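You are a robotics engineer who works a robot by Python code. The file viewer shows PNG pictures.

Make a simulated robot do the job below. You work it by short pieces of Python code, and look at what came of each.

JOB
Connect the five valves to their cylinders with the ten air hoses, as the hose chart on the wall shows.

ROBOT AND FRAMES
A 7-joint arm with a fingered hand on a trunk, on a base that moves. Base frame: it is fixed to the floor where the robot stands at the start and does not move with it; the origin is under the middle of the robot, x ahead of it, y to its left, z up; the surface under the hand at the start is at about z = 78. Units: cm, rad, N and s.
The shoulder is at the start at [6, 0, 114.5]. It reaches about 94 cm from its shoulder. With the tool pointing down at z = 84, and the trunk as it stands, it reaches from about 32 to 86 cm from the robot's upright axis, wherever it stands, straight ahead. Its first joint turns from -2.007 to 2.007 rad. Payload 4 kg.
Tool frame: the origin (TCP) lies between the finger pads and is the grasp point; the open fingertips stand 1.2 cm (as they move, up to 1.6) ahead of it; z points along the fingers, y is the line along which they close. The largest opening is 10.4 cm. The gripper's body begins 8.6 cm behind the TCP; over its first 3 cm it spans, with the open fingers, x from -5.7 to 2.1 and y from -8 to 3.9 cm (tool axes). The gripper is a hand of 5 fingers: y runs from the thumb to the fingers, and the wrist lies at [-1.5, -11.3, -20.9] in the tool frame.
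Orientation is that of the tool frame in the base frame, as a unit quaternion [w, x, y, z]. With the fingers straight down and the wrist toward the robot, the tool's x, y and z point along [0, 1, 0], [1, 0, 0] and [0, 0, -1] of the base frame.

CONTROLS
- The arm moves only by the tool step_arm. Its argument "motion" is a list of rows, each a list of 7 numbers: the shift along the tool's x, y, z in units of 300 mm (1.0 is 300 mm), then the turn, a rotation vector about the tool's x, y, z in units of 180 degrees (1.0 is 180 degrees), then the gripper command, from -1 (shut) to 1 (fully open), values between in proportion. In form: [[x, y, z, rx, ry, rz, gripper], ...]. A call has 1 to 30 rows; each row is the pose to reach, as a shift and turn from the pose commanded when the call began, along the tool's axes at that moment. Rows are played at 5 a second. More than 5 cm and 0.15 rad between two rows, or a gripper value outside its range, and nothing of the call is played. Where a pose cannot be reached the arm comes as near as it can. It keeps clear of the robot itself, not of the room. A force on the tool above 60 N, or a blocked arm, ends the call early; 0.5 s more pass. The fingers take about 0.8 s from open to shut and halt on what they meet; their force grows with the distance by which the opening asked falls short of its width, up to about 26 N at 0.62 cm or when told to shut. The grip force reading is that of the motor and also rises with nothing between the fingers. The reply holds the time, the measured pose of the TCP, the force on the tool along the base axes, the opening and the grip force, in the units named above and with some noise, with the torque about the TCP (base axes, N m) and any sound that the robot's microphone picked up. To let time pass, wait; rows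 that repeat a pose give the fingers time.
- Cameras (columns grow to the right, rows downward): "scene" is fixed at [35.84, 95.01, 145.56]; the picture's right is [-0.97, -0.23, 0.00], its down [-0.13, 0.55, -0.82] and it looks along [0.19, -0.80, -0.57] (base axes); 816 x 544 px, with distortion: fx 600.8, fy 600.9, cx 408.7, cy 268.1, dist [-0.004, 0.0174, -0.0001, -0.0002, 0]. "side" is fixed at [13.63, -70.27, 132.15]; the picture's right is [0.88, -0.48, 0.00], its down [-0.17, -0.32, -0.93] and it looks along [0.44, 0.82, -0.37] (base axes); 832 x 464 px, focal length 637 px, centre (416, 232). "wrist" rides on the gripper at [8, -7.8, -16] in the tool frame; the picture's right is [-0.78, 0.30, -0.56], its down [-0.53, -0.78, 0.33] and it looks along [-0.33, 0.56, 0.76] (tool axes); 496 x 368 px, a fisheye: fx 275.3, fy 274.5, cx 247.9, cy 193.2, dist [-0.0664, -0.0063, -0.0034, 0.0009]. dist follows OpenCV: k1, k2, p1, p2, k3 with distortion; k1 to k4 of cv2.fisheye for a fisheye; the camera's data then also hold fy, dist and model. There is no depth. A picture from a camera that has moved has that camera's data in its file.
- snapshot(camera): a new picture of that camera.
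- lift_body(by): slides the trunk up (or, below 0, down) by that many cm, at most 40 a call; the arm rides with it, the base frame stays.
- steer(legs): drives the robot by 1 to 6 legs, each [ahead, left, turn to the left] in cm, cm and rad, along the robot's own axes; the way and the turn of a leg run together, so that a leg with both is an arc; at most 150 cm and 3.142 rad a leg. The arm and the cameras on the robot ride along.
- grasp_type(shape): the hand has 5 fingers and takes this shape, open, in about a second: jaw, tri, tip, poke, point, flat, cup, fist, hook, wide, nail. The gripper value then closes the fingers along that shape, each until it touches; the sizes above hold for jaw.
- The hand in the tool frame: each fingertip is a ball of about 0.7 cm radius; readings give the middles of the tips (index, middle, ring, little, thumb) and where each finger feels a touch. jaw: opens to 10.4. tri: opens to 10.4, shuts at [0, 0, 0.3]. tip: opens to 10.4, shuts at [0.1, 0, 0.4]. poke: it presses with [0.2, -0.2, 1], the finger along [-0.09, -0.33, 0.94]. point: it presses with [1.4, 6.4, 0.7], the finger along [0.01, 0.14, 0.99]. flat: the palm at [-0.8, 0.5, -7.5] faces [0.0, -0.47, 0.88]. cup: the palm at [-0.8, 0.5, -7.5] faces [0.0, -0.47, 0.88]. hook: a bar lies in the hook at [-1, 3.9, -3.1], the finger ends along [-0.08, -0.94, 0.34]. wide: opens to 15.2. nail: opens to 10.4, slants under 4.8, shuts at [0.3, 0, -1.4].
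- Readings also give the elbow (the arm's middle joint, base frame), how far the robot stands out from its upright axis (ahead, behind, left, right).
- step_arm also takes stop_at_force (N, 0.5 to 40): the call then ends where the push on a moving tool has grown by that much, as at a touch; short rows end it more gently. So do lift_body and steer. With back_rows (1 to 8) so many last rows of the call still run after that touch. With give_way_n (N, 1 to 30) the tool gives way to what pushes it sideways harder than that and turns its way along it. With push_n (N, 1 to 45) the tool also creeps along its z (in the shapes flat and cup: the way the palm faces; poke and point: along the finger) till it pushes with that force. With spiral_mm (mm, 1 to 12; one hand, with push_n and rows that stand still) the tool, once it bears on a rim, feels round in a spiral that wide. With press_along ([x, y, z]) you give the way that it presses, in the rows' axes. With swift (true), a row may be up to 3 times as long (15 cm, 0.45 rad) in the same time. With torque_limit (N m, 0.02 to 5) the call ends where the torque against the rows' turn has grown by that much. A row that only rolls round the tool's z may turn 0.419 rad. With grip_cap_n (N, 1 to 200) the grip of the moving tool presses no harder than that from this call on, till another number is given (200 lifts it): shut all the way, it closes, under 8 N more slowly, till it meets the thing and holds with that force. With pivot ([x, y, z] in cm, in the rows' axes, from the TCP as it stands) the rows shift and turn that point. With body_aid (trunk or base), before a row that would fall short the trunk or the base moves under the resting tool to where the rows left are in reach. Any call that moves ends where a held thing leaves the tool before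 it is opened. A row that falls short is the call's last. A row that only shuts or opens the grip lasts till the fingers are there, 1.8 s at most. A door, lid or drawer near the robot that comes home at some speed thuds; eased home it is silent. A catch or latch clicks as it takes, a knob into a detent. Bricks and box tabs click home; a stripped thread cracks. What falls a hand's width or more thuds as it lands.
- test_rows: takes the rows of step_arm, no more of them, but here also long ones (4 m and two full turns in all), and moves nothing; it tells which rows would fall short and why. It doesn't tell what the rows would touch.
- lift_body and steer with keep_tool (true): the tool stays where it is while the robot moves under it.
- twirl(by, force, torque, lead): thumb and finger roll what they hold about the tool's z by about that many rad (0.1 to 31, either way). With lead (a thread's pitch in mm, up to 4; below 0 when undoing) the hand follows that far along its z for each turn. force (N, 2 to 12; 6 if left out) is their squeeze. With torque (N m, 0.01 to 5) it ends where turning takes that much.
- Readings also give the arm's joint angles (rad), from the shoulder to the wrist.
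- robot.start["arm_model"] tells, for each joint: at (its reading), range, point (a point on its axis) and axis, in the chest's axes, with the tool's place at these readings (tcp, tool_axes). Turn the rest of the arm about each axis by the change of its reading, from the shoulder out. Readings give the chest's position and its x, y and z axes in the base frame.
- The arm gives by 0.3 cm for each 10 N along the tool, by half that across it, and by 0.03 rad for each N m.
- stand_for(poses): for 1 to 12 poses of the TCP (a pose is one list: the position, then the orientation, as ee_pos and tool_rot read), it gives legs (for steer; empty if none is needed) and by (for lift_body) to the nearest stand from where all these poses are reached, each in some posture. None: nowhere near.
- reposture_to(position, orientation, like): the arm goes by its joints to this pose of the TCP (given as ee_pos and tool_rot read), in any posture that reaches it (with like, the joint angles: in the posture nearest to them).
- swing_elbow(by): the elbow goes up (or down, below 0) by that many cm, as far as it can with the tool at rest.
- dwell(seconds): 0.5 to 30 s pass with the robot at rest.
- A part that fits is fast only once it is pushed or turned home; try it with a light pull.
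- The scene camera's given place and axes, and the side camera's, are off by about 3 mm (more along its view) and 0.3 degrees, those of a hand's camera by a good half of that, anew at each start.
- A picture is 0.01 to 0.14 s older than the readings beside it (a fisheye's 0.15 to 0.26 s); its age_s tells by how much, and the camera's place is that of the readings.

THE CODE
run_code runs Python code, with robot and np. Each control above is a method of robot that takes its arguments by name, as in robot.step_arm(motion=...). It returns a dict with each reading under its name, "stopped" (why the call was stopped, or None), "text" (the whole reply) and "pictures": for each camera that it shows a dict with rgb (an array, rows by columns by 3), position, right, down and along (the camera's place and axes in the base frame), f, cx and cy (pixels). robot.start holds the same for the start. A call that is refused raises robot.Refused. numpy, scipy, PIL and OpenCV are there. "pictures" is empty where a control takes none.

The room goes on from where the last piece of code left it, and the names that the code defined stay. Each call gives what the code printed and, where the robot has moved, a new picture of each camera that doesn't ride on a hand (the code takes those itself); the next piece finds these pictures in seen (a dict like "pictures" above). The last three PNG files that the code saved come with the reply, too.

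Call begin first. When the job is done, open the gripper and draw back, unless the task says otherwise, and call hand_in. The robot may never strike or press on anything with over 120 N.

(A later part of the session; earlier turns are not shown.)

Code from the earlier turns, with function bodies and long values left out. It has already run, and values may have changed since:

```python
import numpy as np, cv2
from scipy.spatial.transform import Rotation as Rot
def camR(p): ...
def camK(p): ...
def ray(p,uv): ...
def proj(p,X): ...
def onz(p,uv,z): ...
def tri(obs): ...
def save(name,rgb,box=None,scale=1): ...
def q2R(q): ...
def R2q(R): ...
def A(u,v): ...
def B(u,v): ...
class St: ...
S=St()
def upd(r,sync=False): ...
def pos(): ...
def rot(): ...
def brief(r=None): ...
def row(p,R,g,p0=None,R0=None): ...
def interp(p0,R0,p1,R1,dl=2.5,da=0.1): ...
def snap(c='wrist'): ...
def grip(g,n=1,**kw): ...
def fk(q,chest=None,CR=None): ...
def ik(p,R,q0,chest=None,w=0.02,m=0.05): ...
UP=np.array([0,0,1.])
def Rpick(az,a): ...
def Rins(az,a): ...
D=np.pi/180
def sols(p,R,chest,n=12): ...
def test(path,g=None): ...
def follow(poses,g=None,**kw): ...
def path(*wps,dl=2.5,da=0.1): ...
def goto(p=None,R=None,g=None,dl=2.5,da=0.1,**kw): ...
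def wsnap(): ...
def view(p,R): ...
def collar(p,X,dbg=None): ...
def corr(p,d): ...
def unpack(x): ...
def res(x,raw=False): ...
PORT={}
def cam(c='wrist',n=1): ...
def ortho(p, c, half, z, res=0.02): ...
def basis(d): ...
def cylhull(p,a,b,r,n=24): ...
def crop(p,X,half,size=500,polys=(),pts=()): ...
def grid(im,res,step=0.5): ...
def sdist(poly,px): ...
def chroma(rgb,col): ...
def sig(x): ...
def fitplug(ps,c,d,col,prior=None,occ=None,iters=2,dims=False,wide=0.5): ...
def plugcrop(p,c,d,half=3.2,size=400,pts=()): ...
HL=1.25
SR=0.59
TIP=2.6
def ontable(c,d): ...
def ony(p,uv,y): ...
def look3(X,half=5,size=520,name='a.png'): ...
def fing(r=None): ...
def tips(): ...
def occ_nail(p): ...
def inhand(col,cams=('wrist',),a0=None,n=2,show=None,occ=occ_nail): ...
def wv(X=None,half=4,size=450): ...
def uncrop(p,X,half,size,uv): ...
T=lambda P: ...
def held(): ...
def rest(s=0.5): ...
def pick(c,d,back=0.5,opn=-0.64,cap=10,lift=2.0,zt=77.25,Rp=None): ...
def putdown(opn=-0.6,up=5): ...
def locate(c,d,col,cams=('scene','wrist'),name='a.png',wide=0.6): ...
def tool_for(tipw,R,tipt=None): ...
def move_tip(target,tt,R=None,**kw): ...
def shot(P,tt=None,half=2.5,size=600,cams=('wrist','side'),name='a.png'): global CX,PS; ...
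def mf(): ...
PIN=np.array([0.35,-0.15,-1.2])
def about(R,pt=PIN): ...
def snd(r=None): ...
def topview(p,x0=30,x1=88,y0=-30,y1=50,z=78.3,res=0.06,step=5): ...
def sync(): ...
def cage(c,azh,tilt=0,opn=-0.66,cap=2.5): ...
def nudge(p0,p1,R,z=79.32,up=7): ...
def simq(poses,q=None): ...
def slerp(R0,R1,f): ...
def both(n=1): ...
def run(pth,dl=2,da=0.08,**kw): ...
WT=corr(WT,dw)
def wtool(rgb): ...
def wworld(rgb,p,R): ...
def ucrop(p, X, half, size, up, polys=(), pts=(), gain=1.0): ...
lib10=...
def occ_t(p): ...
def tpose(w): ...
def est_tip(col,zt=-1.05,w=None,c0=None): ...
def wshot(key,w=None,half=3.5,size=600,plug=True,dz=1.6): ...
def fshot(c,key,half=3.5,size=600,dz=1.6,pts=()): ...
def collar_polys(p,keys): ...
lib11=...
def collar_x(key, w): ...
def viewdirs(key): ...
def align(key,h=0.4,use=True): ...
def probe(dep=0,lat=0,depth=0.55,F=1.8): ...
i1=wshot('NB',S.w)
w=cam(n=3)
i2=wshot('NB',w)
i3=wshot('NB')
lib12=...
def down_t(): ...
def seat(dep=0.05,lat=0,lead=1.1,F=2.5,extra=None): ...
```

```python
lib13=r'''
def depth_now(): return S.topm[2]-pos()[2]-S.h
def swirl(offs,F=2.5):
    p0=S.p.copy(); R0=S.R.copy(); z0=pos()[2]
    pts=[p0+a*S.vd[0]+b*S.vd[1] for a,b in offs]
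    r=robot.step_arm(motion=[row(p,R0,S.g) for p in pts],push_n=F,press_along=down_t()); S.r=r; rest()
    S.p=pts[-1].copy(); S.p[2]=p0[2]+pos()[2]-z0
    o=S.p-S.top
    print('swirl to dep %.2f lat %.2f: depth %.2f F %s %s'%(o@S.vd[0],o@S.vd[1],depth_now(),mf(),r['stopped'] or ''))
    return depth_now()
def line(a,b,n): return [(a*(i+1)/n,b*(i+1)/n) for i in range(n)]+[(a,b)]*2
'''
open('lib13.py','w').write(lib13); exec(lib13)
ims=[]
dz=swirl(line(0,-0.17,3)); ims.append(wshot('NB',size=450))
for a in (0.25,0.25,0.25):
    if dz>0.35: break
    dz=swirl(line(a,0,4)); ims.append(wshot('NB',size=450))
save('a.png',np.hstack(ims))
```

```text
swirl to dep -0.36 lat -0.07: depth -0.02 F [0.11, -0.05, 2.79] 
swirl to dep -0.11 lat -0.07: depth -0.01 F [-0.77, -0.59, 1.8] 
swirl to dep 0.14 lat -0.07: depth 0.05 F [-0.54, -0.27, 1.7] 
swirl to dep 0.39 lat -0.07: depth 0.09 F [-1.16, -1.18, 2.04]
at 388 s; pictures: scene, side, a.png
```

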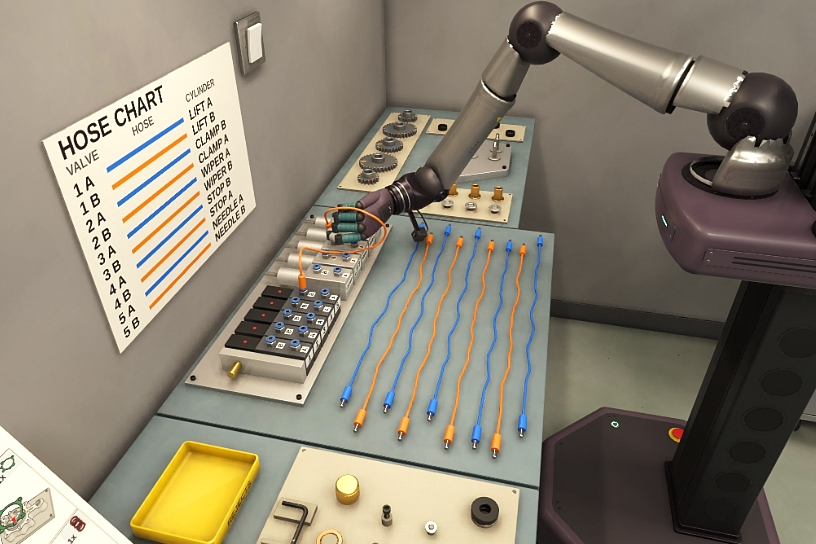

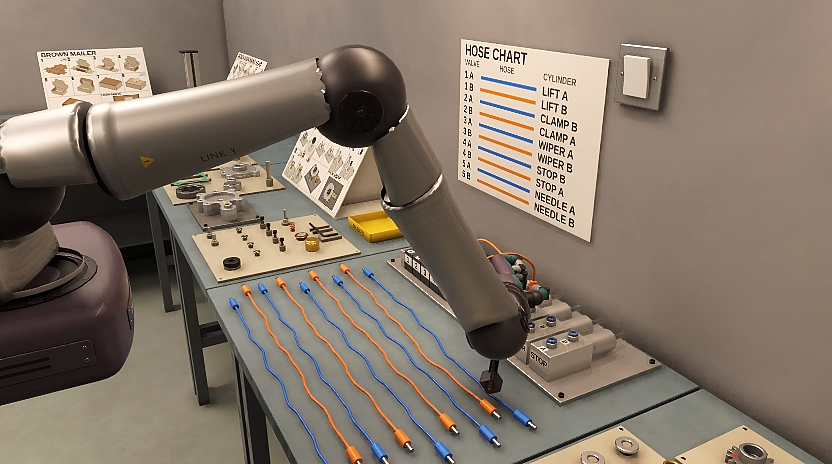

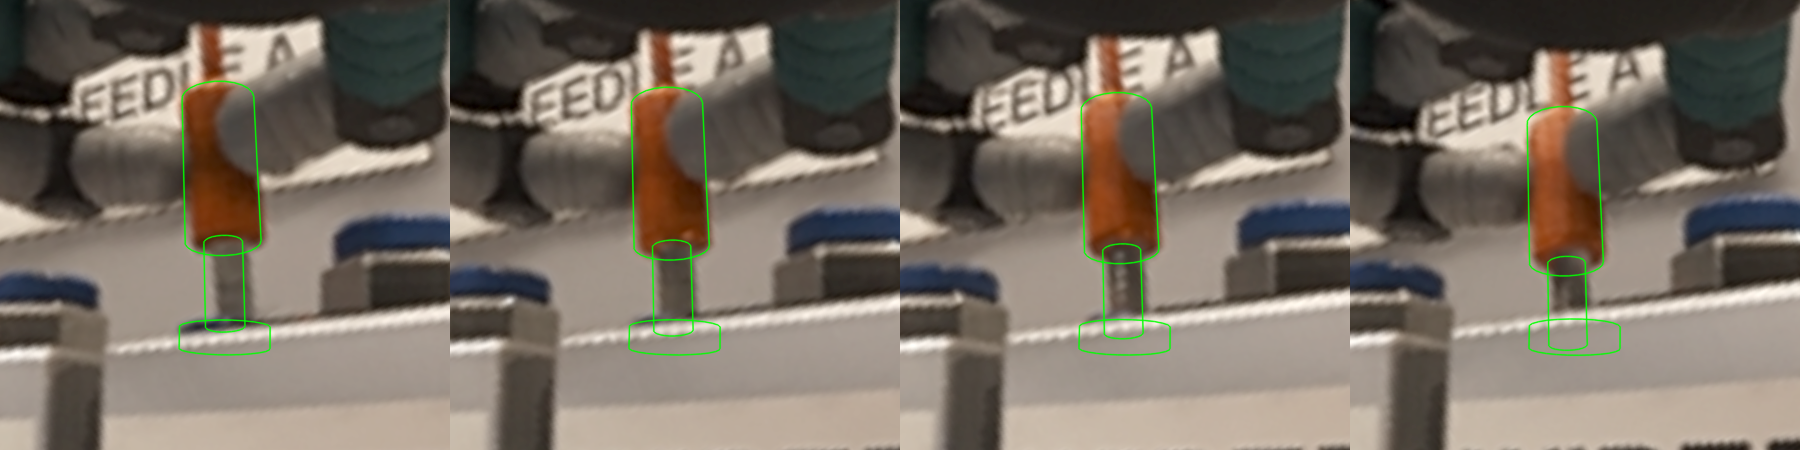

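```python
ims=[]
for a in (-0.3,-0.3,-0.2,-0.2):
    dz=swirl(line(a,0.03,4),F=3); ims.append(wshot('NB',size=450))
    if dz>0.42: break
save('a.png',np.hstack(ims))
```

```text
swirl to dep 0.09 lat -0.04: depth 0.15 F [-0.26, 0.38, 2.66] 
swirl to dep -0.21 lat -0.01: depth 0.23 F [-0.14, 0.49, 2.67] 
swirl to dep -0.41 lat 0.02: depth 0.24 F [-0.08, 0.66, 2.79] 
swirl to dep -0.61 lat 0.05: depth 0.40 F [0.42, 1.03, 2.67]
at 395 s; pictures: scene, side, a.png
```

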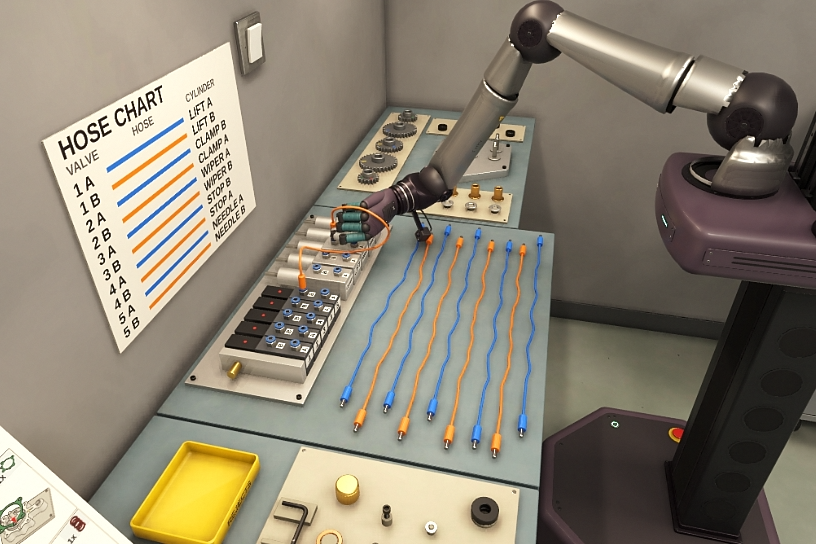

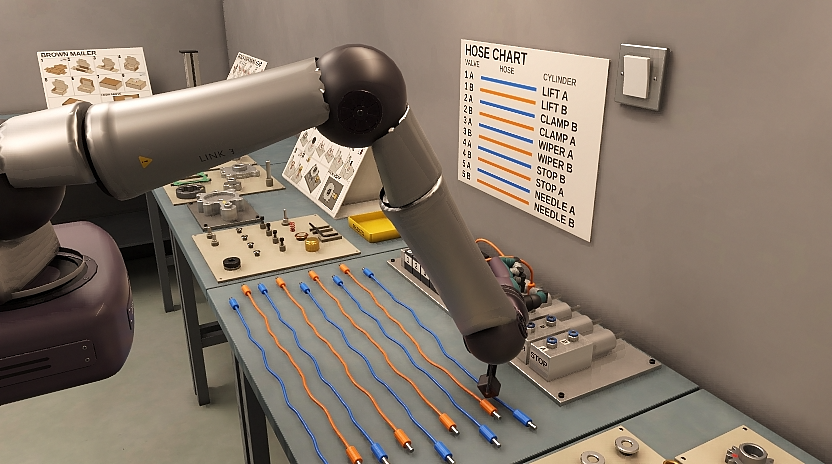

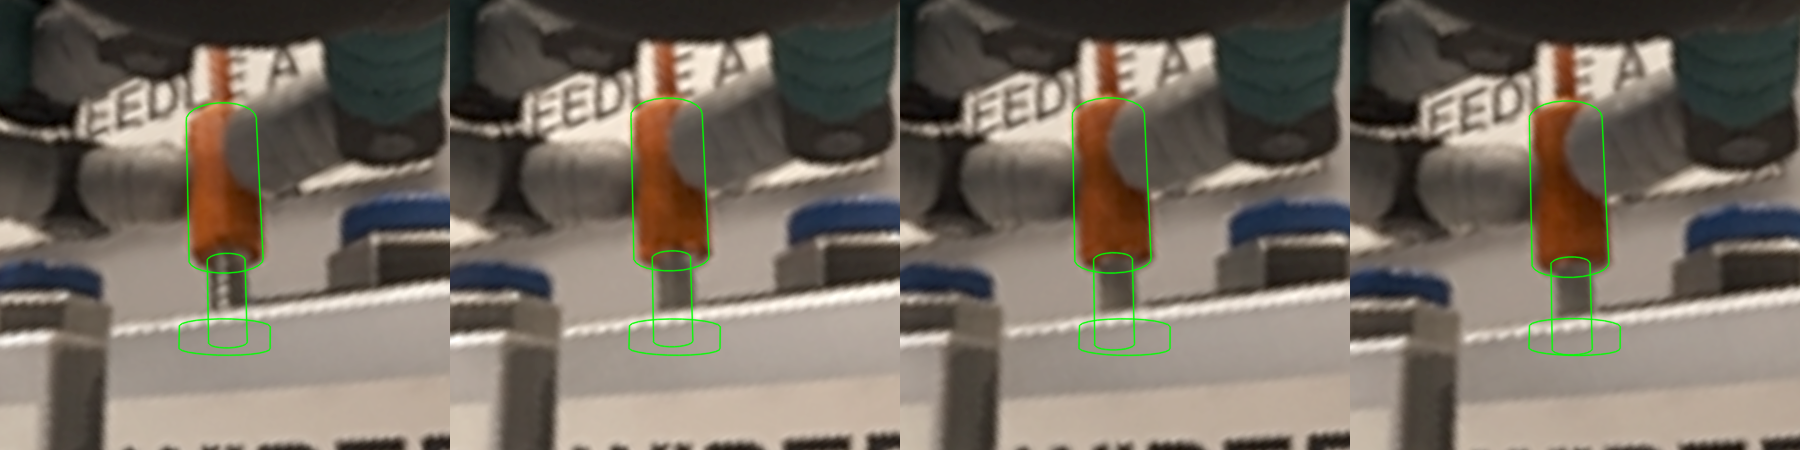

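```python
lib14=r'''
def tiltto(t):
    z=S.R[:,2]; t0=np.arcsin(-z[2]); ax=np.cross(UP,z); ax/=np.linalg.norm(ax)
    R=Rot.from_rotvec(ax*(t-t0)).as_matrix()@S.R
    goto(*about(R),da=0.04); rest()
def home(t=12*D,cap=21,Fmax=21):
    goto(S.p+[0,0,-0.1]); tiltto(t); grip(-1,3,grip_cap_n=cap); print('squeezed',brief(),mf())
    z0=pos()[2]; snapd=False
    for i in range(12):
        f=mf(); lat=np.clip(np.array([f[0],f[1],0])*0.04,-0.08,0.08)
        goto(S.p+lat+[0,0,-0.22],dl=0.3); s1=snd(); rest(); s1+=snd()
        print(' push %.2f'%(z0-pos()[2]),mf(),s1,'w',S.r['width'])
        if any('snap' in x or 'click' in x for x in s1): snapd=True; break
        if mf()[2]>Fmax or not held() or z0-pos()[2]>1.7: break
    return snapd
def pulltest():
    for i in range(12):
        goto(S.p+[0,0,0.3 if mf()[2]>6 else 0.13],dl=0.4); s1=snd(); rest(); s1+=snd()
        if s1: print(s1)
        if mf()[2]<-3: break
    f=mf()[2]; print('pull',mf(),'z %.2f'%pos()[2])
    goto(S.p+[0,0,-0.15],dl=0.3); rest()
    return f<-3
def release(opn=-0.64,back=3.0,up=0.8):
    grip(opn,3); z=S.R[:,2].copy(); z[2]=0; z/=np.linalg.norm(z)
    goto(S.p-back*z+[0,0,up],dl=0.7,stop_at_force=6); print('released',brief())
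    return z
'''
open('lib14.py','w').write(lib14); exec(lib14)
ok=home(14*D)
ims=[wshot('NB',plug=False,size=450)]
if ok:
    ok=pulltest()
    h=release(); goto(S.p-3*h+[0,0,4],dl=1); rest()
    ims+=[wshot('NB',plug=False,size=450),fshot('scene','NB',size=450)]
save('a.png',np.hstack(ims))
```

```text
squeezed t398.6 p[73.72, 0.94, 86.48] F[-0.5, 0.3, -1.5] M[0.02, -0.05, -0.01] w0.34 gf21.5  [0.23, 1.23, 0.45]
 push -0.08 [-0.36, 0.65, 3.25] [] w 0.3
 push 0.06 [-0.39, 0.98, 4.78] [] w 0.3
 push 0.29 [-1.36, -0.29, 7.44] [] w 0.3
!! follow ended: ep 0.95 er 0.007 t402.4 p[73.75, 1.31, 86.18] F[-0.9, -0.6, 10.7] M[-0.01, 0.15, 0.02] w0.30 gf21.1 
 push 0.32 [-0.82, 0.06, 11.36] [] w 0.29
 push 0.41 [-1.18, 0.16, 13.47] [] w 0.3
 push 0.51 [-0.22, -0.06, 15.66] [] w 0.32
 push 0.73 [-0.49, -1.51, 18.04] [] w 0.26
 push 0.72 [-0.78, -0.07, 18.77] [] w 0.26
 push 1.04 [-1.27, -0.27, 18.57] [] w 0.29
 push 1.19 [0.24, -0.14, 17.92] [] w 0.28
 push 1.46 [1.05, -0.81, 18.01] [] w 0.28
 push 1.69 [1.26, -1.09, 17.97] [] w 0.28
at 412 s; pictures: scene, side, a.png
```

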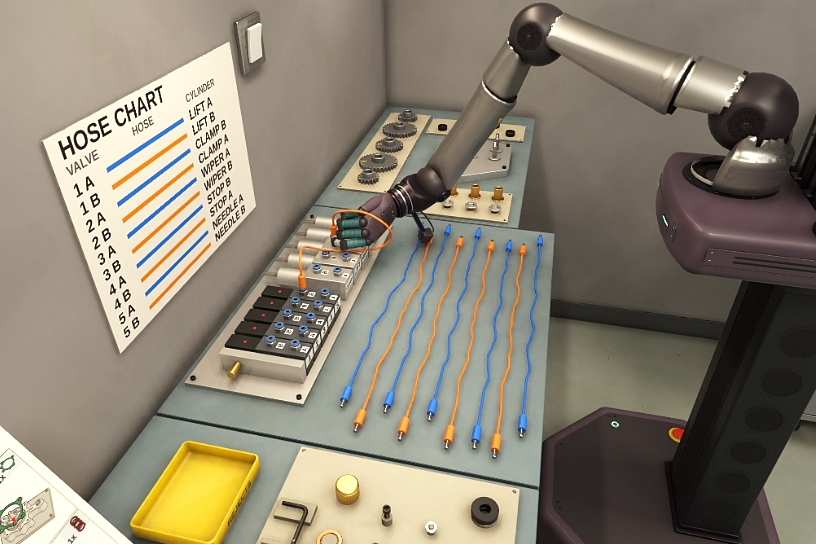

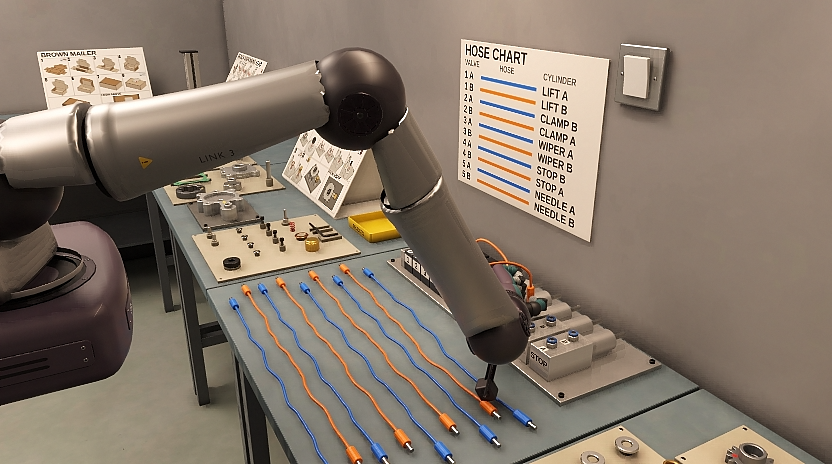

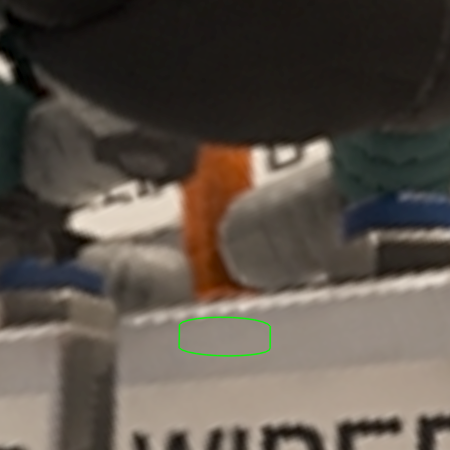

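```python
print(fing())
for i in range(6):
    goto(S.p+[0,0,0.25]); rest(); print(mf(),pos())
    if mf()[2]<3: break
grip(-0.64,3); print(brief(),fing())
goto(S.p+[0,0,1.3],dl=0.4); rest()
ims=[wshot('NB',plug=False,size=500),fshot('scene','NB',size=500),fshot('side','NB',size=500)]
save('a.png',np.hstack(ims)); print(brief(),fing(),pos()+rot()@PIN)
```

```text
tips [0.32, 0.7, -1.3] [-0.18, -1.06, -1.49] touch [[0.04, 0.41, -0.98], None, None, None, [-0.33, -0.63, -1.07]]
[2.03, -0.66, 12.38] [73.71  1.02 84.8 ]
[2.76, -0.92, 7.97] [73.69  1.01 84.84]
[1.26, -0.44, 5.96] [73.51  1.09 84.76]
[3.0, -1.21, 0.7] [73.56  1.15 84.99]
t416.8 p[73.48, 1.16, 84.88] F[0.9, 0.0, 0.2] M[-0.03, 0.01, 0.01] w1.87 gf0.1  tips [0.31, 1.78, -1.25] [0.36, -1.72, -1.55] touch None
t418.8 p[73.59, 1.06, 86.21] F[0.2, -0.1, -0.3] M[0.02, -0.03, 0.04] w1.82 gf0.1  tips [0.31, 1.78, -1.25] [0.36, -1.72, -1.55] touch None [72.385  0.701 86.154]
at 419 s; pictures: scene, side, a.png
```

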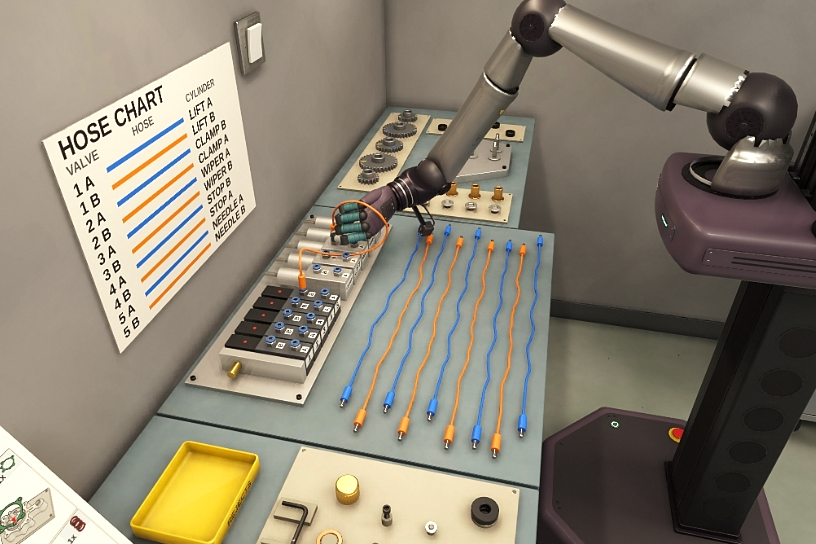

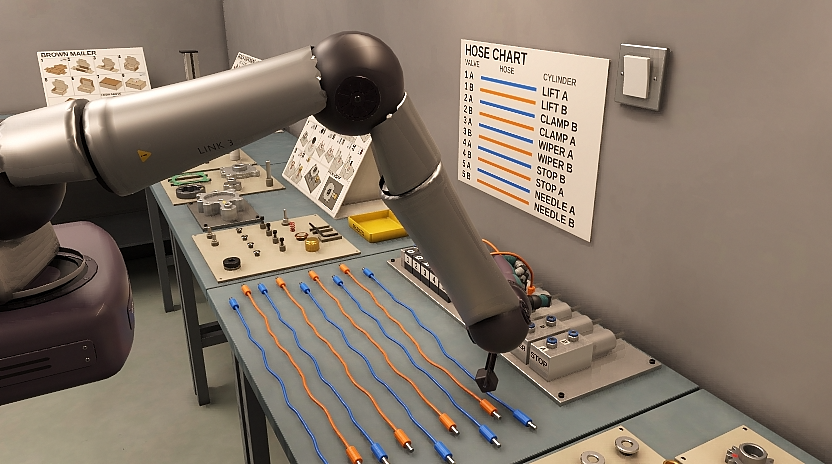

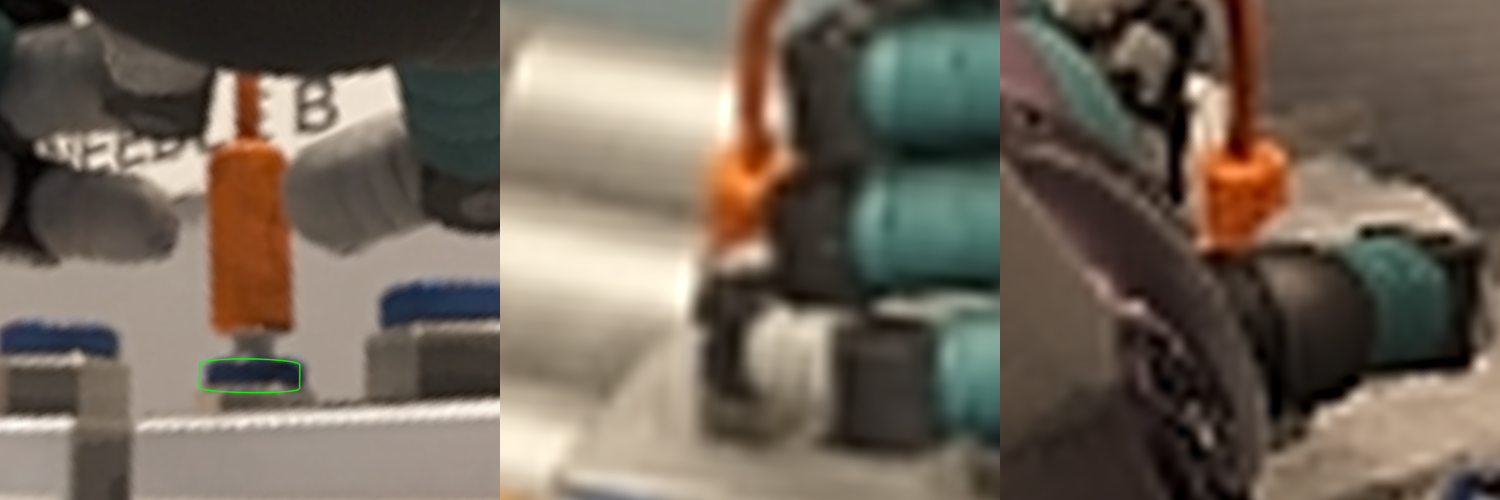

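```python
lib15=r'''
def regrip(key,zp,ctr=(0.33,-0.12,-1.36),cap=200):
    rest(); w=cam(); p,R=tpose(w); v=np.array([PORT[key][0],PORT[key][1],zp])-(p+R@np.array(ctr)); print('regrip by',v)
    goto(S.p+v,dl=0.4); rest(); grip(-1,3,grip_cap_n=8); print(brief(),mf(),fing()); grip(-1,3,grip_cap_n=cap); print(brief(),mf(),fing())
def shove(Fmax=26,maxd=1.2,step=0.3):
    z0=pos()[2]; snapd=False
    for i in range(12):
        f=mf(); lat=np.clip(np.array([f[0],f[1],0])*0.03,-0.08,0.08); p=S.p+lat+[0,0,-step]
        S.r=robot.step_arm(motion=[row(p,S.R,S.g)]); S.p=p; s1=snd(); rest(); s1+=snd()
        print(' push %.2f'%(z0-pos()[2]),mf(),s1,'w',S.r['width'])
        if any('snap' in x or 'click' in x for x in s1): snapd=True; break
        if mf()[2]>Fmax or not held() or z0-pos()[2]>maxd: break
    return snapd
'''
open('lib15.py','w').write(lib15); exec(lib15)
regrip('NB',86.35)
ok=shove(maxd=0.9) if held() else False
print(fing())
save('a.png',np.hstack([wshot('NB',plug=False,size=500),fshot('scene','NB',size=500),fshot('side','NB',size=500)]))
```

```text
regrip by [0.473 0.011 0.159]
t422.6 p[73.92, 1.11, 86.4] F[0.2, -0.2, -0.3] M[0.02, -0.06, -0.05] w0.63 gf8.0  [0.31, -0.21, -0.07] tips [0.44, 0.91, -1.34] [0.17, -1.3, -1.57] touch [[0.47, 0.42, -1.45], None, None, None, [0.19, -0.8, -1.36]]
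t424.0 p[73.9, 1.11, 86.41] F[2.1, 0.1, -0.5] M[0.01, -0.02, 0.0] w0.50 gf25.6  [0.67, -0.46, 0.23] tips [0.4, 0.79, -1.38] [0.3, -1.23, -1.58] touch [[0.45, 0.53, -1.46], None, None, None, [0.26, -0.7, -1.53]]
 push 0.10 [1.37, 0.67, 5.7] [] w 0.49
 push 0.19 [-0.43, 0.63, 11.5] [] w 0.49
 push 0.53 [0.38, 0.03, 10.02] ['heard: snap'] w 0.5
tips [0.4, 0.79, -1.38] [0.19, -1.18, -1.6] touch [[0.36, 0.58, -1.36], None, None, None, [0.06, -0.66, -1.54]]
at 427 s; pictures: scene, side, a.png
```

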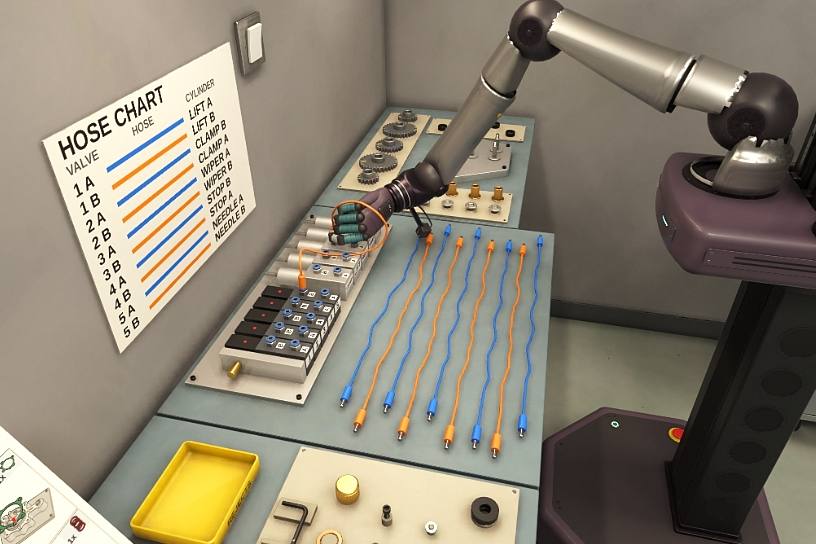

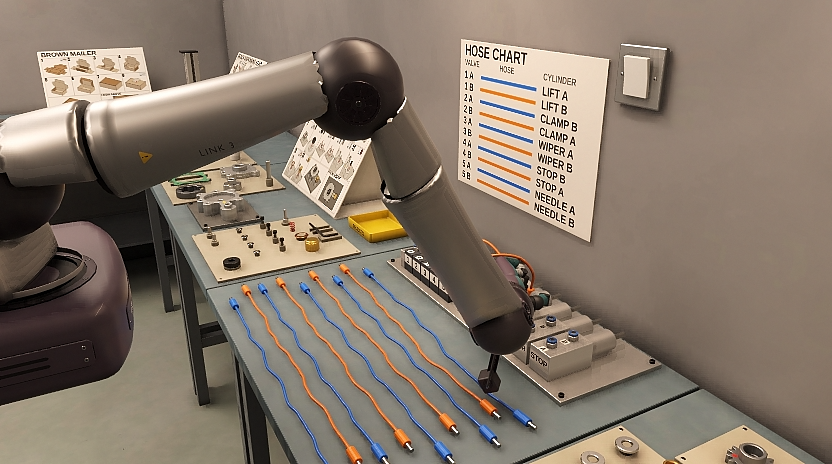

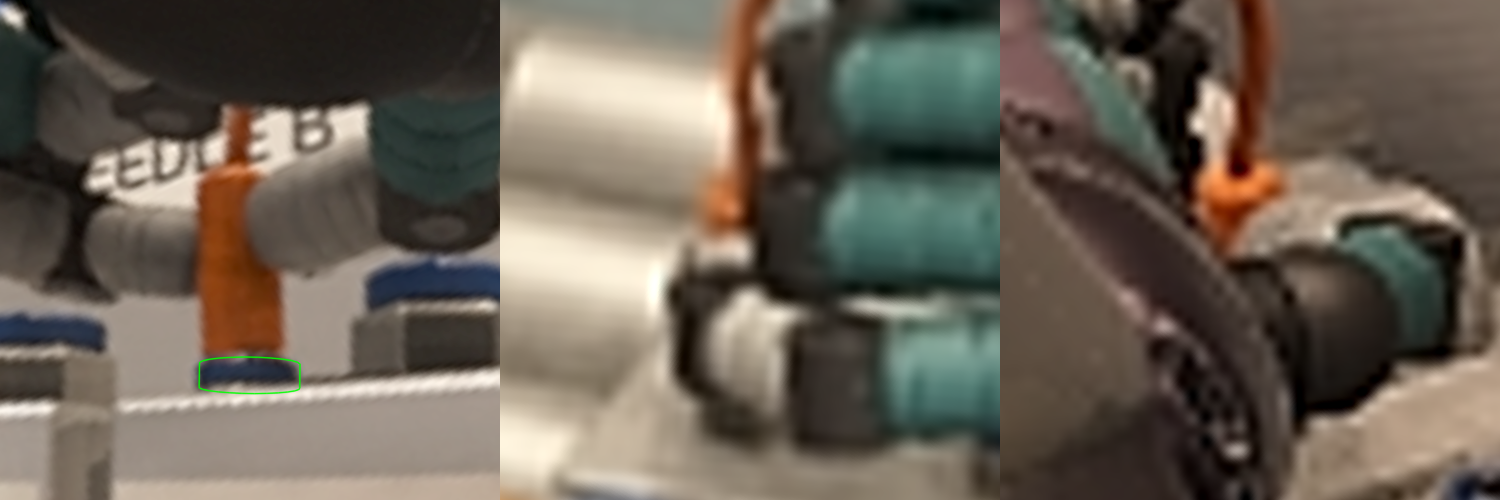

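```python
p=S.p+[0,0,-0.3]; S.r=robot.step_arm(motion=[row(p,S.R,S.g)]); S.p=p; s1=snd(); rest(); print(brief(),mf(),s1,snd())
ims=[wshot('NB',plug=False,size=450)]
print(pulltest())
h=release(); goto(S.p-2*h+[0,0,0.5],dl=1); rest()
ims+=[wshot('NB',plug=False,size=450),wshot('5B',plug=False,size=450)]
goto(S.p-9*h+[0,-6,3],dl=1.5); goto(S.p+[0,0,8]); rest()
save('a.png',np.hstack(ims))
w=cam(n=2); save('b.png',ucrop(w,[70,8,86],16,800,UP)[0])
```

```text
t428.4 p[74.01, 1.27, 85.73] F[0.4, 0.4, 13.4] M[0.05, 0.22, 0.0] w0.50 gf26.2  [0.24, 0.28, 12.83] [] []
!! follow ended: ep 0.84 er 0.003 t433.3 p[73.93, 1.19, 85.99] F[2.6, -0.1, 1.0] M[0.06, -0.09, 0.02] w0.42 gf26.0 
pull [0.71, -0.15, -3.03] z 86.24
True
released t438.9 p[70.99, 0.58, 87.03] F[0.5, 0.6, -0.7] M[-0.02, 0.0, 0.0] w1.95 gf0.2
at 445 s; pictures: scene, side, a.png, b.png
```

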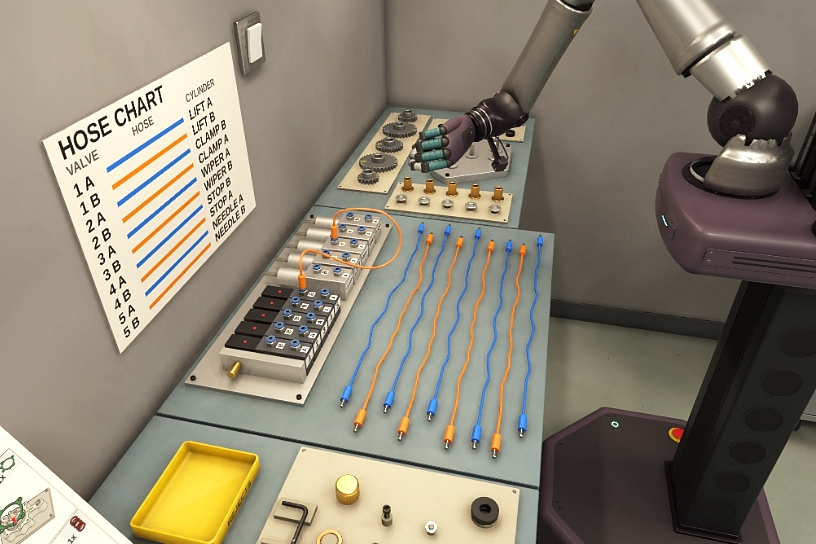

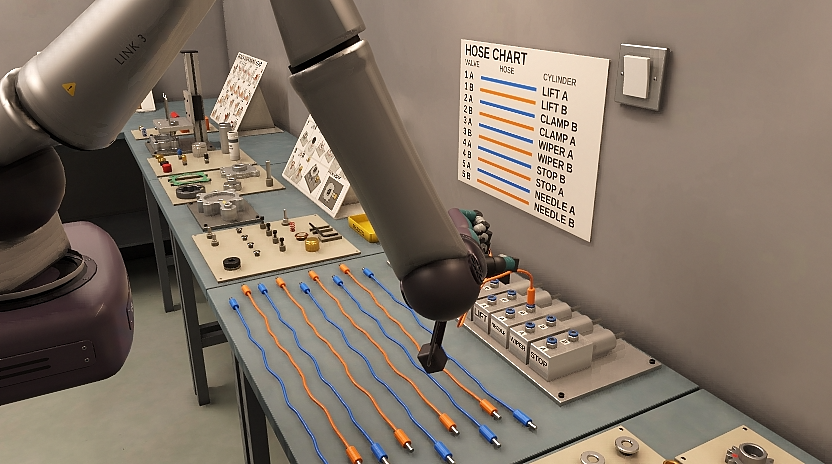

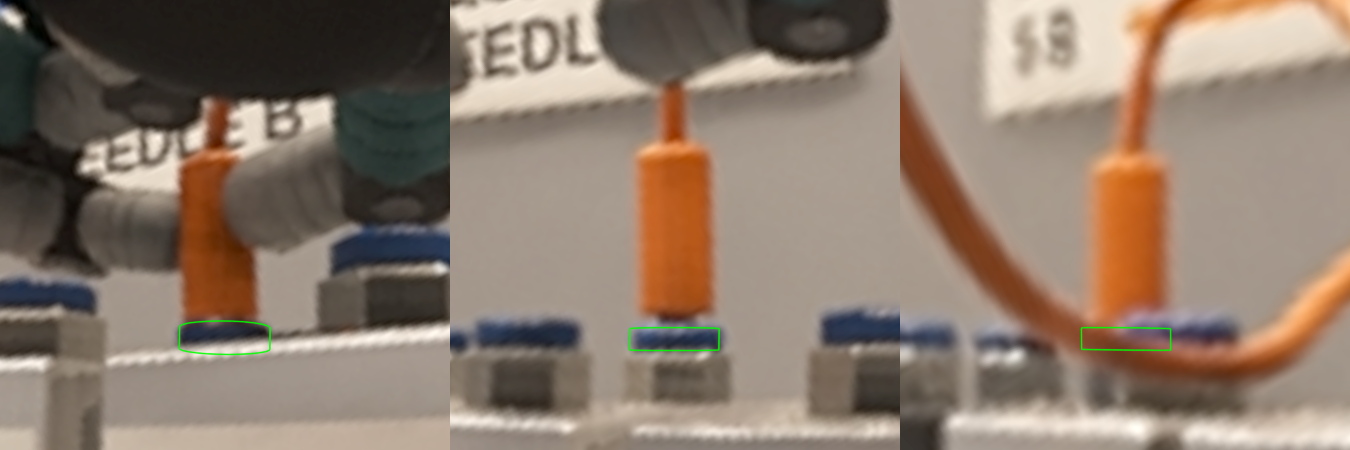

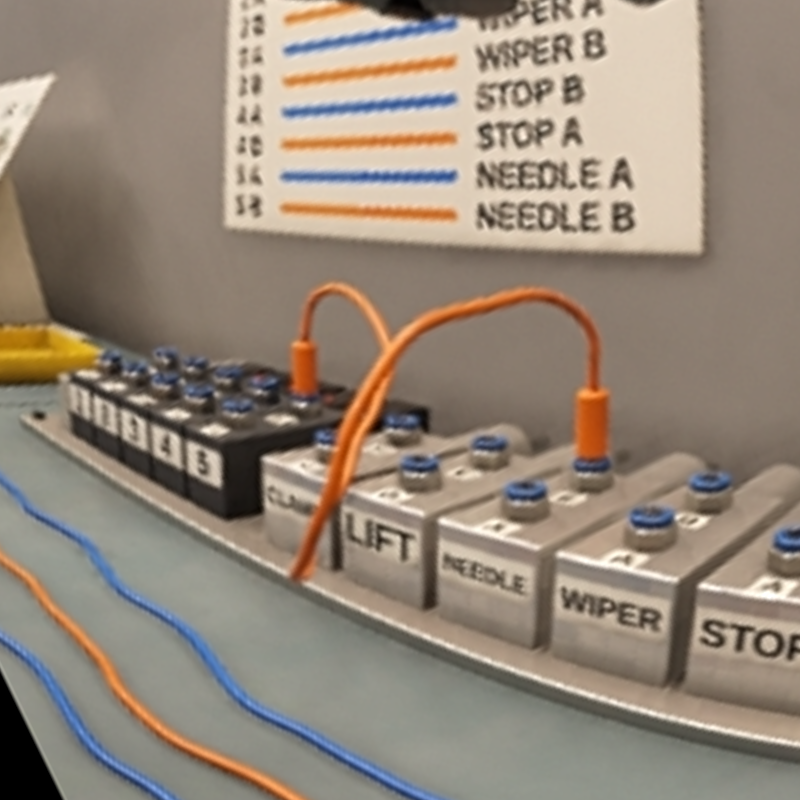

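```python
def repo(p,R,like):
    r=robot.reposture_to(position=[float(x) for x in p],orientation=R2q(R),like=[float(x) for x in like]); S.r=r; sync(); print('reposture',brief(),S.r['joint angles'],S.r['elbow'])
goto([54,-6,110],dl=3); 
q,e=ik(np.array([54,0,108.]),Rpick(90*D,0),np.array([0.0,0.6,0,1.9,0,0.4,0])); print(q,e)
repo([54,0,108],Rpick(90*D,0),q)
goto([54,-3,100]); rest()
a=cam('scene',2);b=cam('side',2);w=cam(n=2)
XX=np.array([66,7,86.])
save('a.png',np.hstack([crop(p,XX,16,600) for p in (a,b,w)]))
```

```text
[ 0.069  0.218  0.031  1.948  0.056  0.33  -0.087] 1.1728386005754555e-05
reposture t450.7 p[54.14, -0.12, 108.03] F[0.1, 0.5, -0.2] M[0.03, 0.0, -0.01] w1.94 gf0.1  [0.119, 0.223, 0.086, 1.95, 0.021, 0.325, -0.058] [13.9, -0.68, 148.96]
at 453 s; pictures: scene, side, a.png
```

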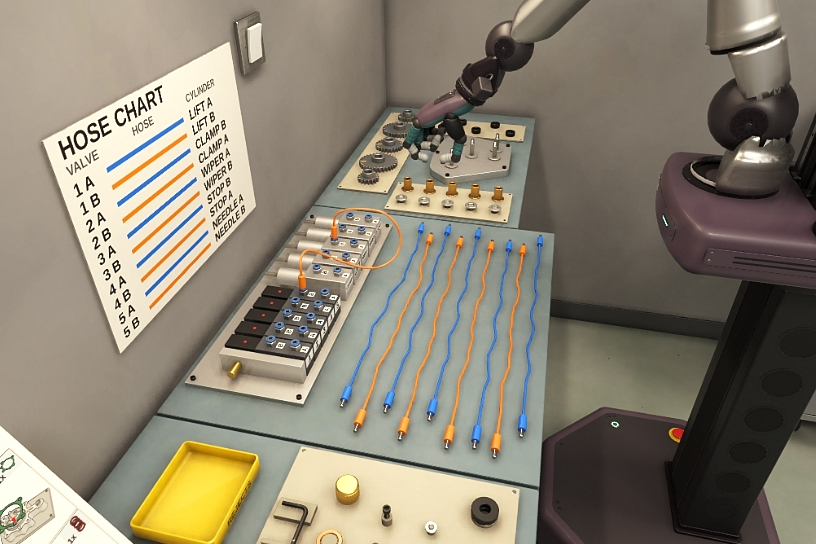

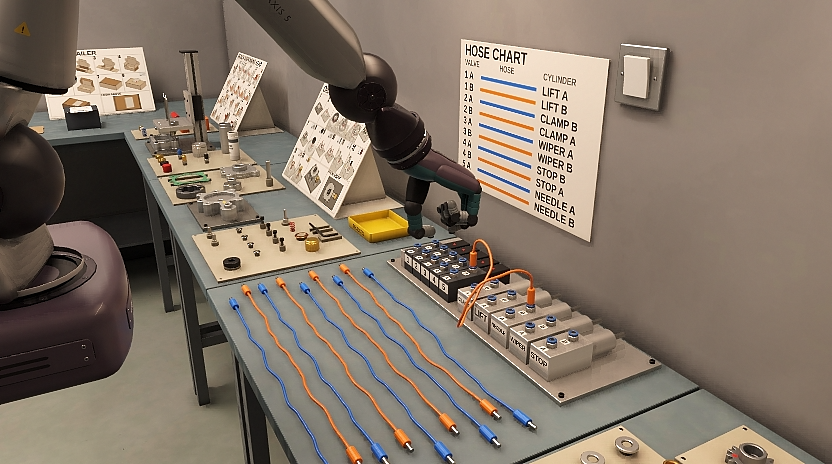

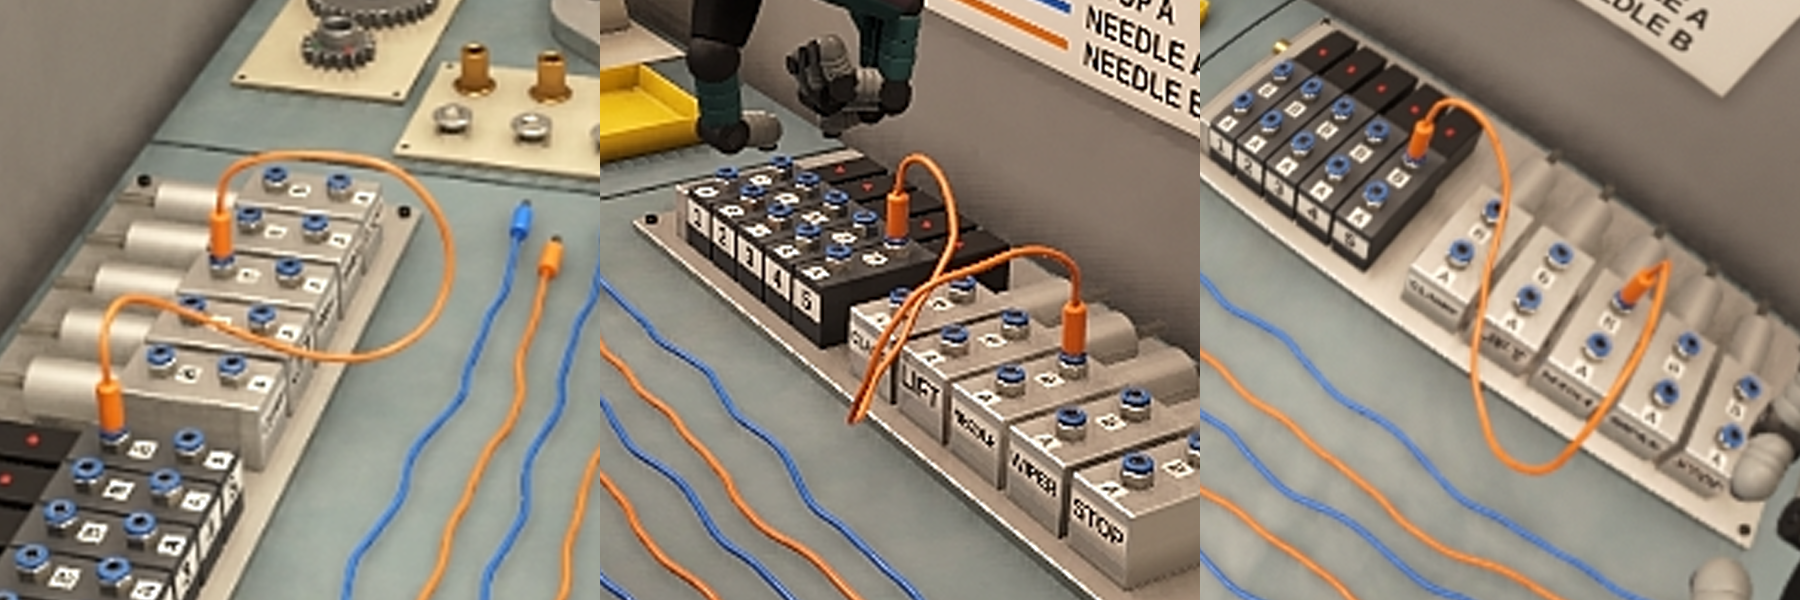

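```python
lib16=r'''
def cmask(p,col,dil=1):
    f=p['rgb'].astype(np.float32); R,G,B=f[...,0],f[...,1],f[...,2]
    m=((R-B>0.52*R)&(R>75)&(G<0.74*R)) if col=='o' else ((B-R>0.25*B)&(B>55)&(B>G*1.12))
    return cv2.dilate(m.astype(np.uint8),np.ones((2*dil+1,2*dil+1),np.uint8)) if dil else m.astype(np.uint8)
def carve(ps,col,box,res=0.3,need=None):
    g=np.stack(np.meshgrid(*[np.arange(a,b,res) for a,b in box],indexing='ij'),-1).reshape(-1,3)
    for p in ps:
        m=cmask(p,col,1 if p.get('model')=='fisheye' else 0); uv=np.round(np.atleast_2d(proj(p,g))).astype(int)
        k=(uv[:,0]>=0)&(uv[:,1]>=0)&(uv[:,0]<m.shape[1])&(uv[:,1]<m.shape[0]); k[k]=m[uv[k,1],uv[k,0]]>0; g=g[k]
        if len(g)<2: break
    return g
def plot3(sets,name,box=((50,87),(-20,40),(77,108)),k=16):
    (x0,x1),(y0,y1),(z0,z1)=box; W=int((y1-y0)*k); H1=int((x1-x0)*k); H2=int((z1-z0)*k); im=np.full((H1+H2+6,W,3),40,np.uint8)
    for y in range(int(np.ceil(y0/5))*5,int(y1)+1,5): u=int((y1-y)*k); cv2.line(im,(u,0),(u,H1+H2),(80,80,80)); cv2.putText(im,str(y),(u+2,H1-3),0,0.4,(255,255,0),1)
    for x in range(int(np.ceil(x0/5))*5,int(x1)+1,5): v=int((x1-x)*k); cv2.line(im,(0,v),(W,v),(80,80,80)); cv2.putText(im,'x%d'%x,(2,v-2),0,0.4,(255,255,0),1)
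    for z in range(80,int(z1)+1,5): v=H1+6+int((z1-z)*k); cv2.line(im,(0,v),(W,v),(80,80,80)); cv2.putText(im,'z%d'%z,(2,v-2),0,0.4,(255,255,0),1)
    im[H1:H1+4]=200
    for key,P in PORT.items(): cv2.circle(im,(int((y1-P[1])*k),int((x1-P[0])*k)),int(0.7*k),(200,200,200),1)
    for g,col in sets:
        for P in g[np.argsort(g[:,2])]:
            f=0.45+0.55*min(1,(P[2]-78)/14); c=tuple(int(v*f) for v in ((255,150,30) if col=='o' else (70,150,255)))
            if P[0]>x0: cv2.circle(im,(int((y1-P[1])*k),int((x1-P[0])*k)),2,c,-1)
            cv2.circle(im,(int((y1-P[1])*k),H1+6+int((z1-P[2])*k)),2,c,-1)
    if name: save(name,im)
    return im
'''
open('lib16.py','w').write(lib16); exec(lib16)
g=carve([a,b,w],'o',((52,86),(-10,25),(79.5,105)),0.25); print(len(g))
plot3([(g,'o')],'a.png',((52,87),(-12,26),(77,96)))
k=g[:,0]<g[:,0].min()+1.0; print(g[k].mean(0),g[k].min(0),g[k].max(0))
```

```text
1343
[54.536  5.679 79.655] [54.25  4.75 79.5 ] [54.75  7.   80.25]
at 453 s; pictures: a.png
```

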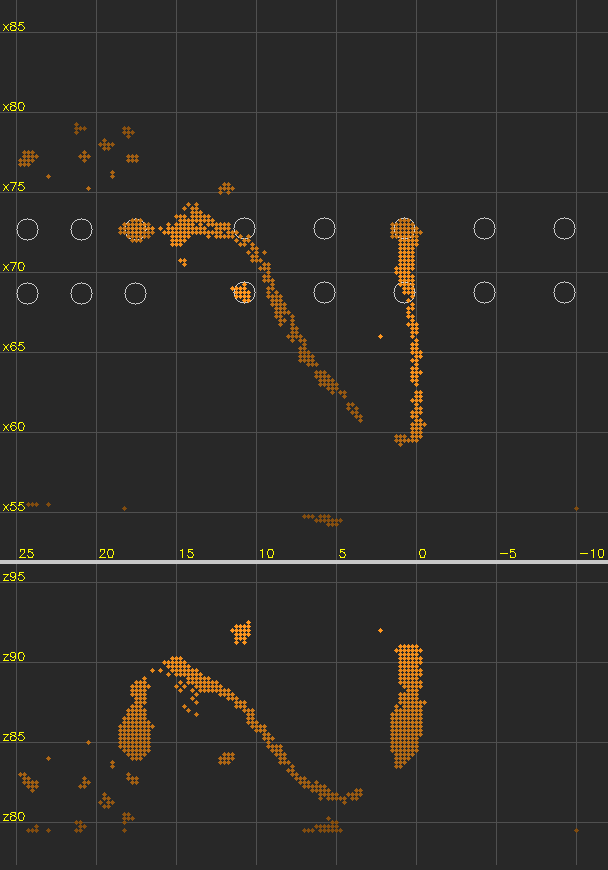

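```python
k=(g[:,0]>60.5)&(g[:,0]<62)&(g[:,2]>85); hp=g[k].mean(0); print(hp)
Rc=Rpick(180*D,20*0*D)
pc=hp-Rc@np.array([0.3,-0.1,-2.1])
grip(-0.4,2)
ok=run([(pc+[0,0,7],Rc)]); sync(); ok=ok and run([(pc,Rc)],dl=1); rest()
grip(-0.97,3,grip_cap_n=3); print(brief(),fing())
ims=[both()]
for p,R in [((63,1.5,95),Rpick(160*D,0)),((69,6,101),Rpick(115*D,0)),((78,8,97),Rpick(90*D,0))]:
    ok=ok and run([(p,R)],dl=1.5,stop_at_force=4); rest(); print(brief(),mf(),fing()); ims.append(both())
save('a.png',np.vstack([np.hstack(ims[:2]),np.hstack(ims[2:])]))
```

```text
[61.156 -0.031 89.281]
t463.7 p[61.69, 0.42, 87.26] F[-0.2, -0.8, 0.0] M[0.0, -0.05, -0.01] w0.00 gf3.3  tips [0.44, 0.32, -1.32] [0.25, -1.08, -1.55] touch None
t468.2 p[63.03, 1.62, 94.92] F[0.8, -0.1, -1.5] M[-0.03, 0.01, -0.01] w0.00 gf3.1  [1.17, 0.08, -1.61] tips [0.44, 0.32, -1.32] [0.16, -1.06, -1.51] touch None
!! follow ended: ep 4.64 er 0.395 t471.0 p[66.1, 4.0, 97.98] F[1.4, -1.0, -3.2] M[0.03, 0.04, 0.0] w0.00 gf3.0 STOP stopped in row 6: the force on the tool changed by as much as was asked; the commanded pose now lies on the row's line, as far along as the tool got
t471.5 p[66.02, 3.76, 97.79] F[2.3, -0.6, -5.2] M[0.0, 0.03, 0.02] w0.00 gf3.0  [2.11, -1.11, -3.83] tips [0.37, 0.35, -1.21] [0.13, -0.99, -1.51] touch None
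t472.1 p[66.01, 3.76, 97.8] F[2.6, -0.7, -2.9] M[0.03, 0.0, -0.01] w0.00 gf3.2  [2.25, -1.16, -4.28] tips [0.37, 0.46, -1.27] [0.13, -0.99, -1.51] touch None
at 472 s; pictures: scene, side, a.png
```

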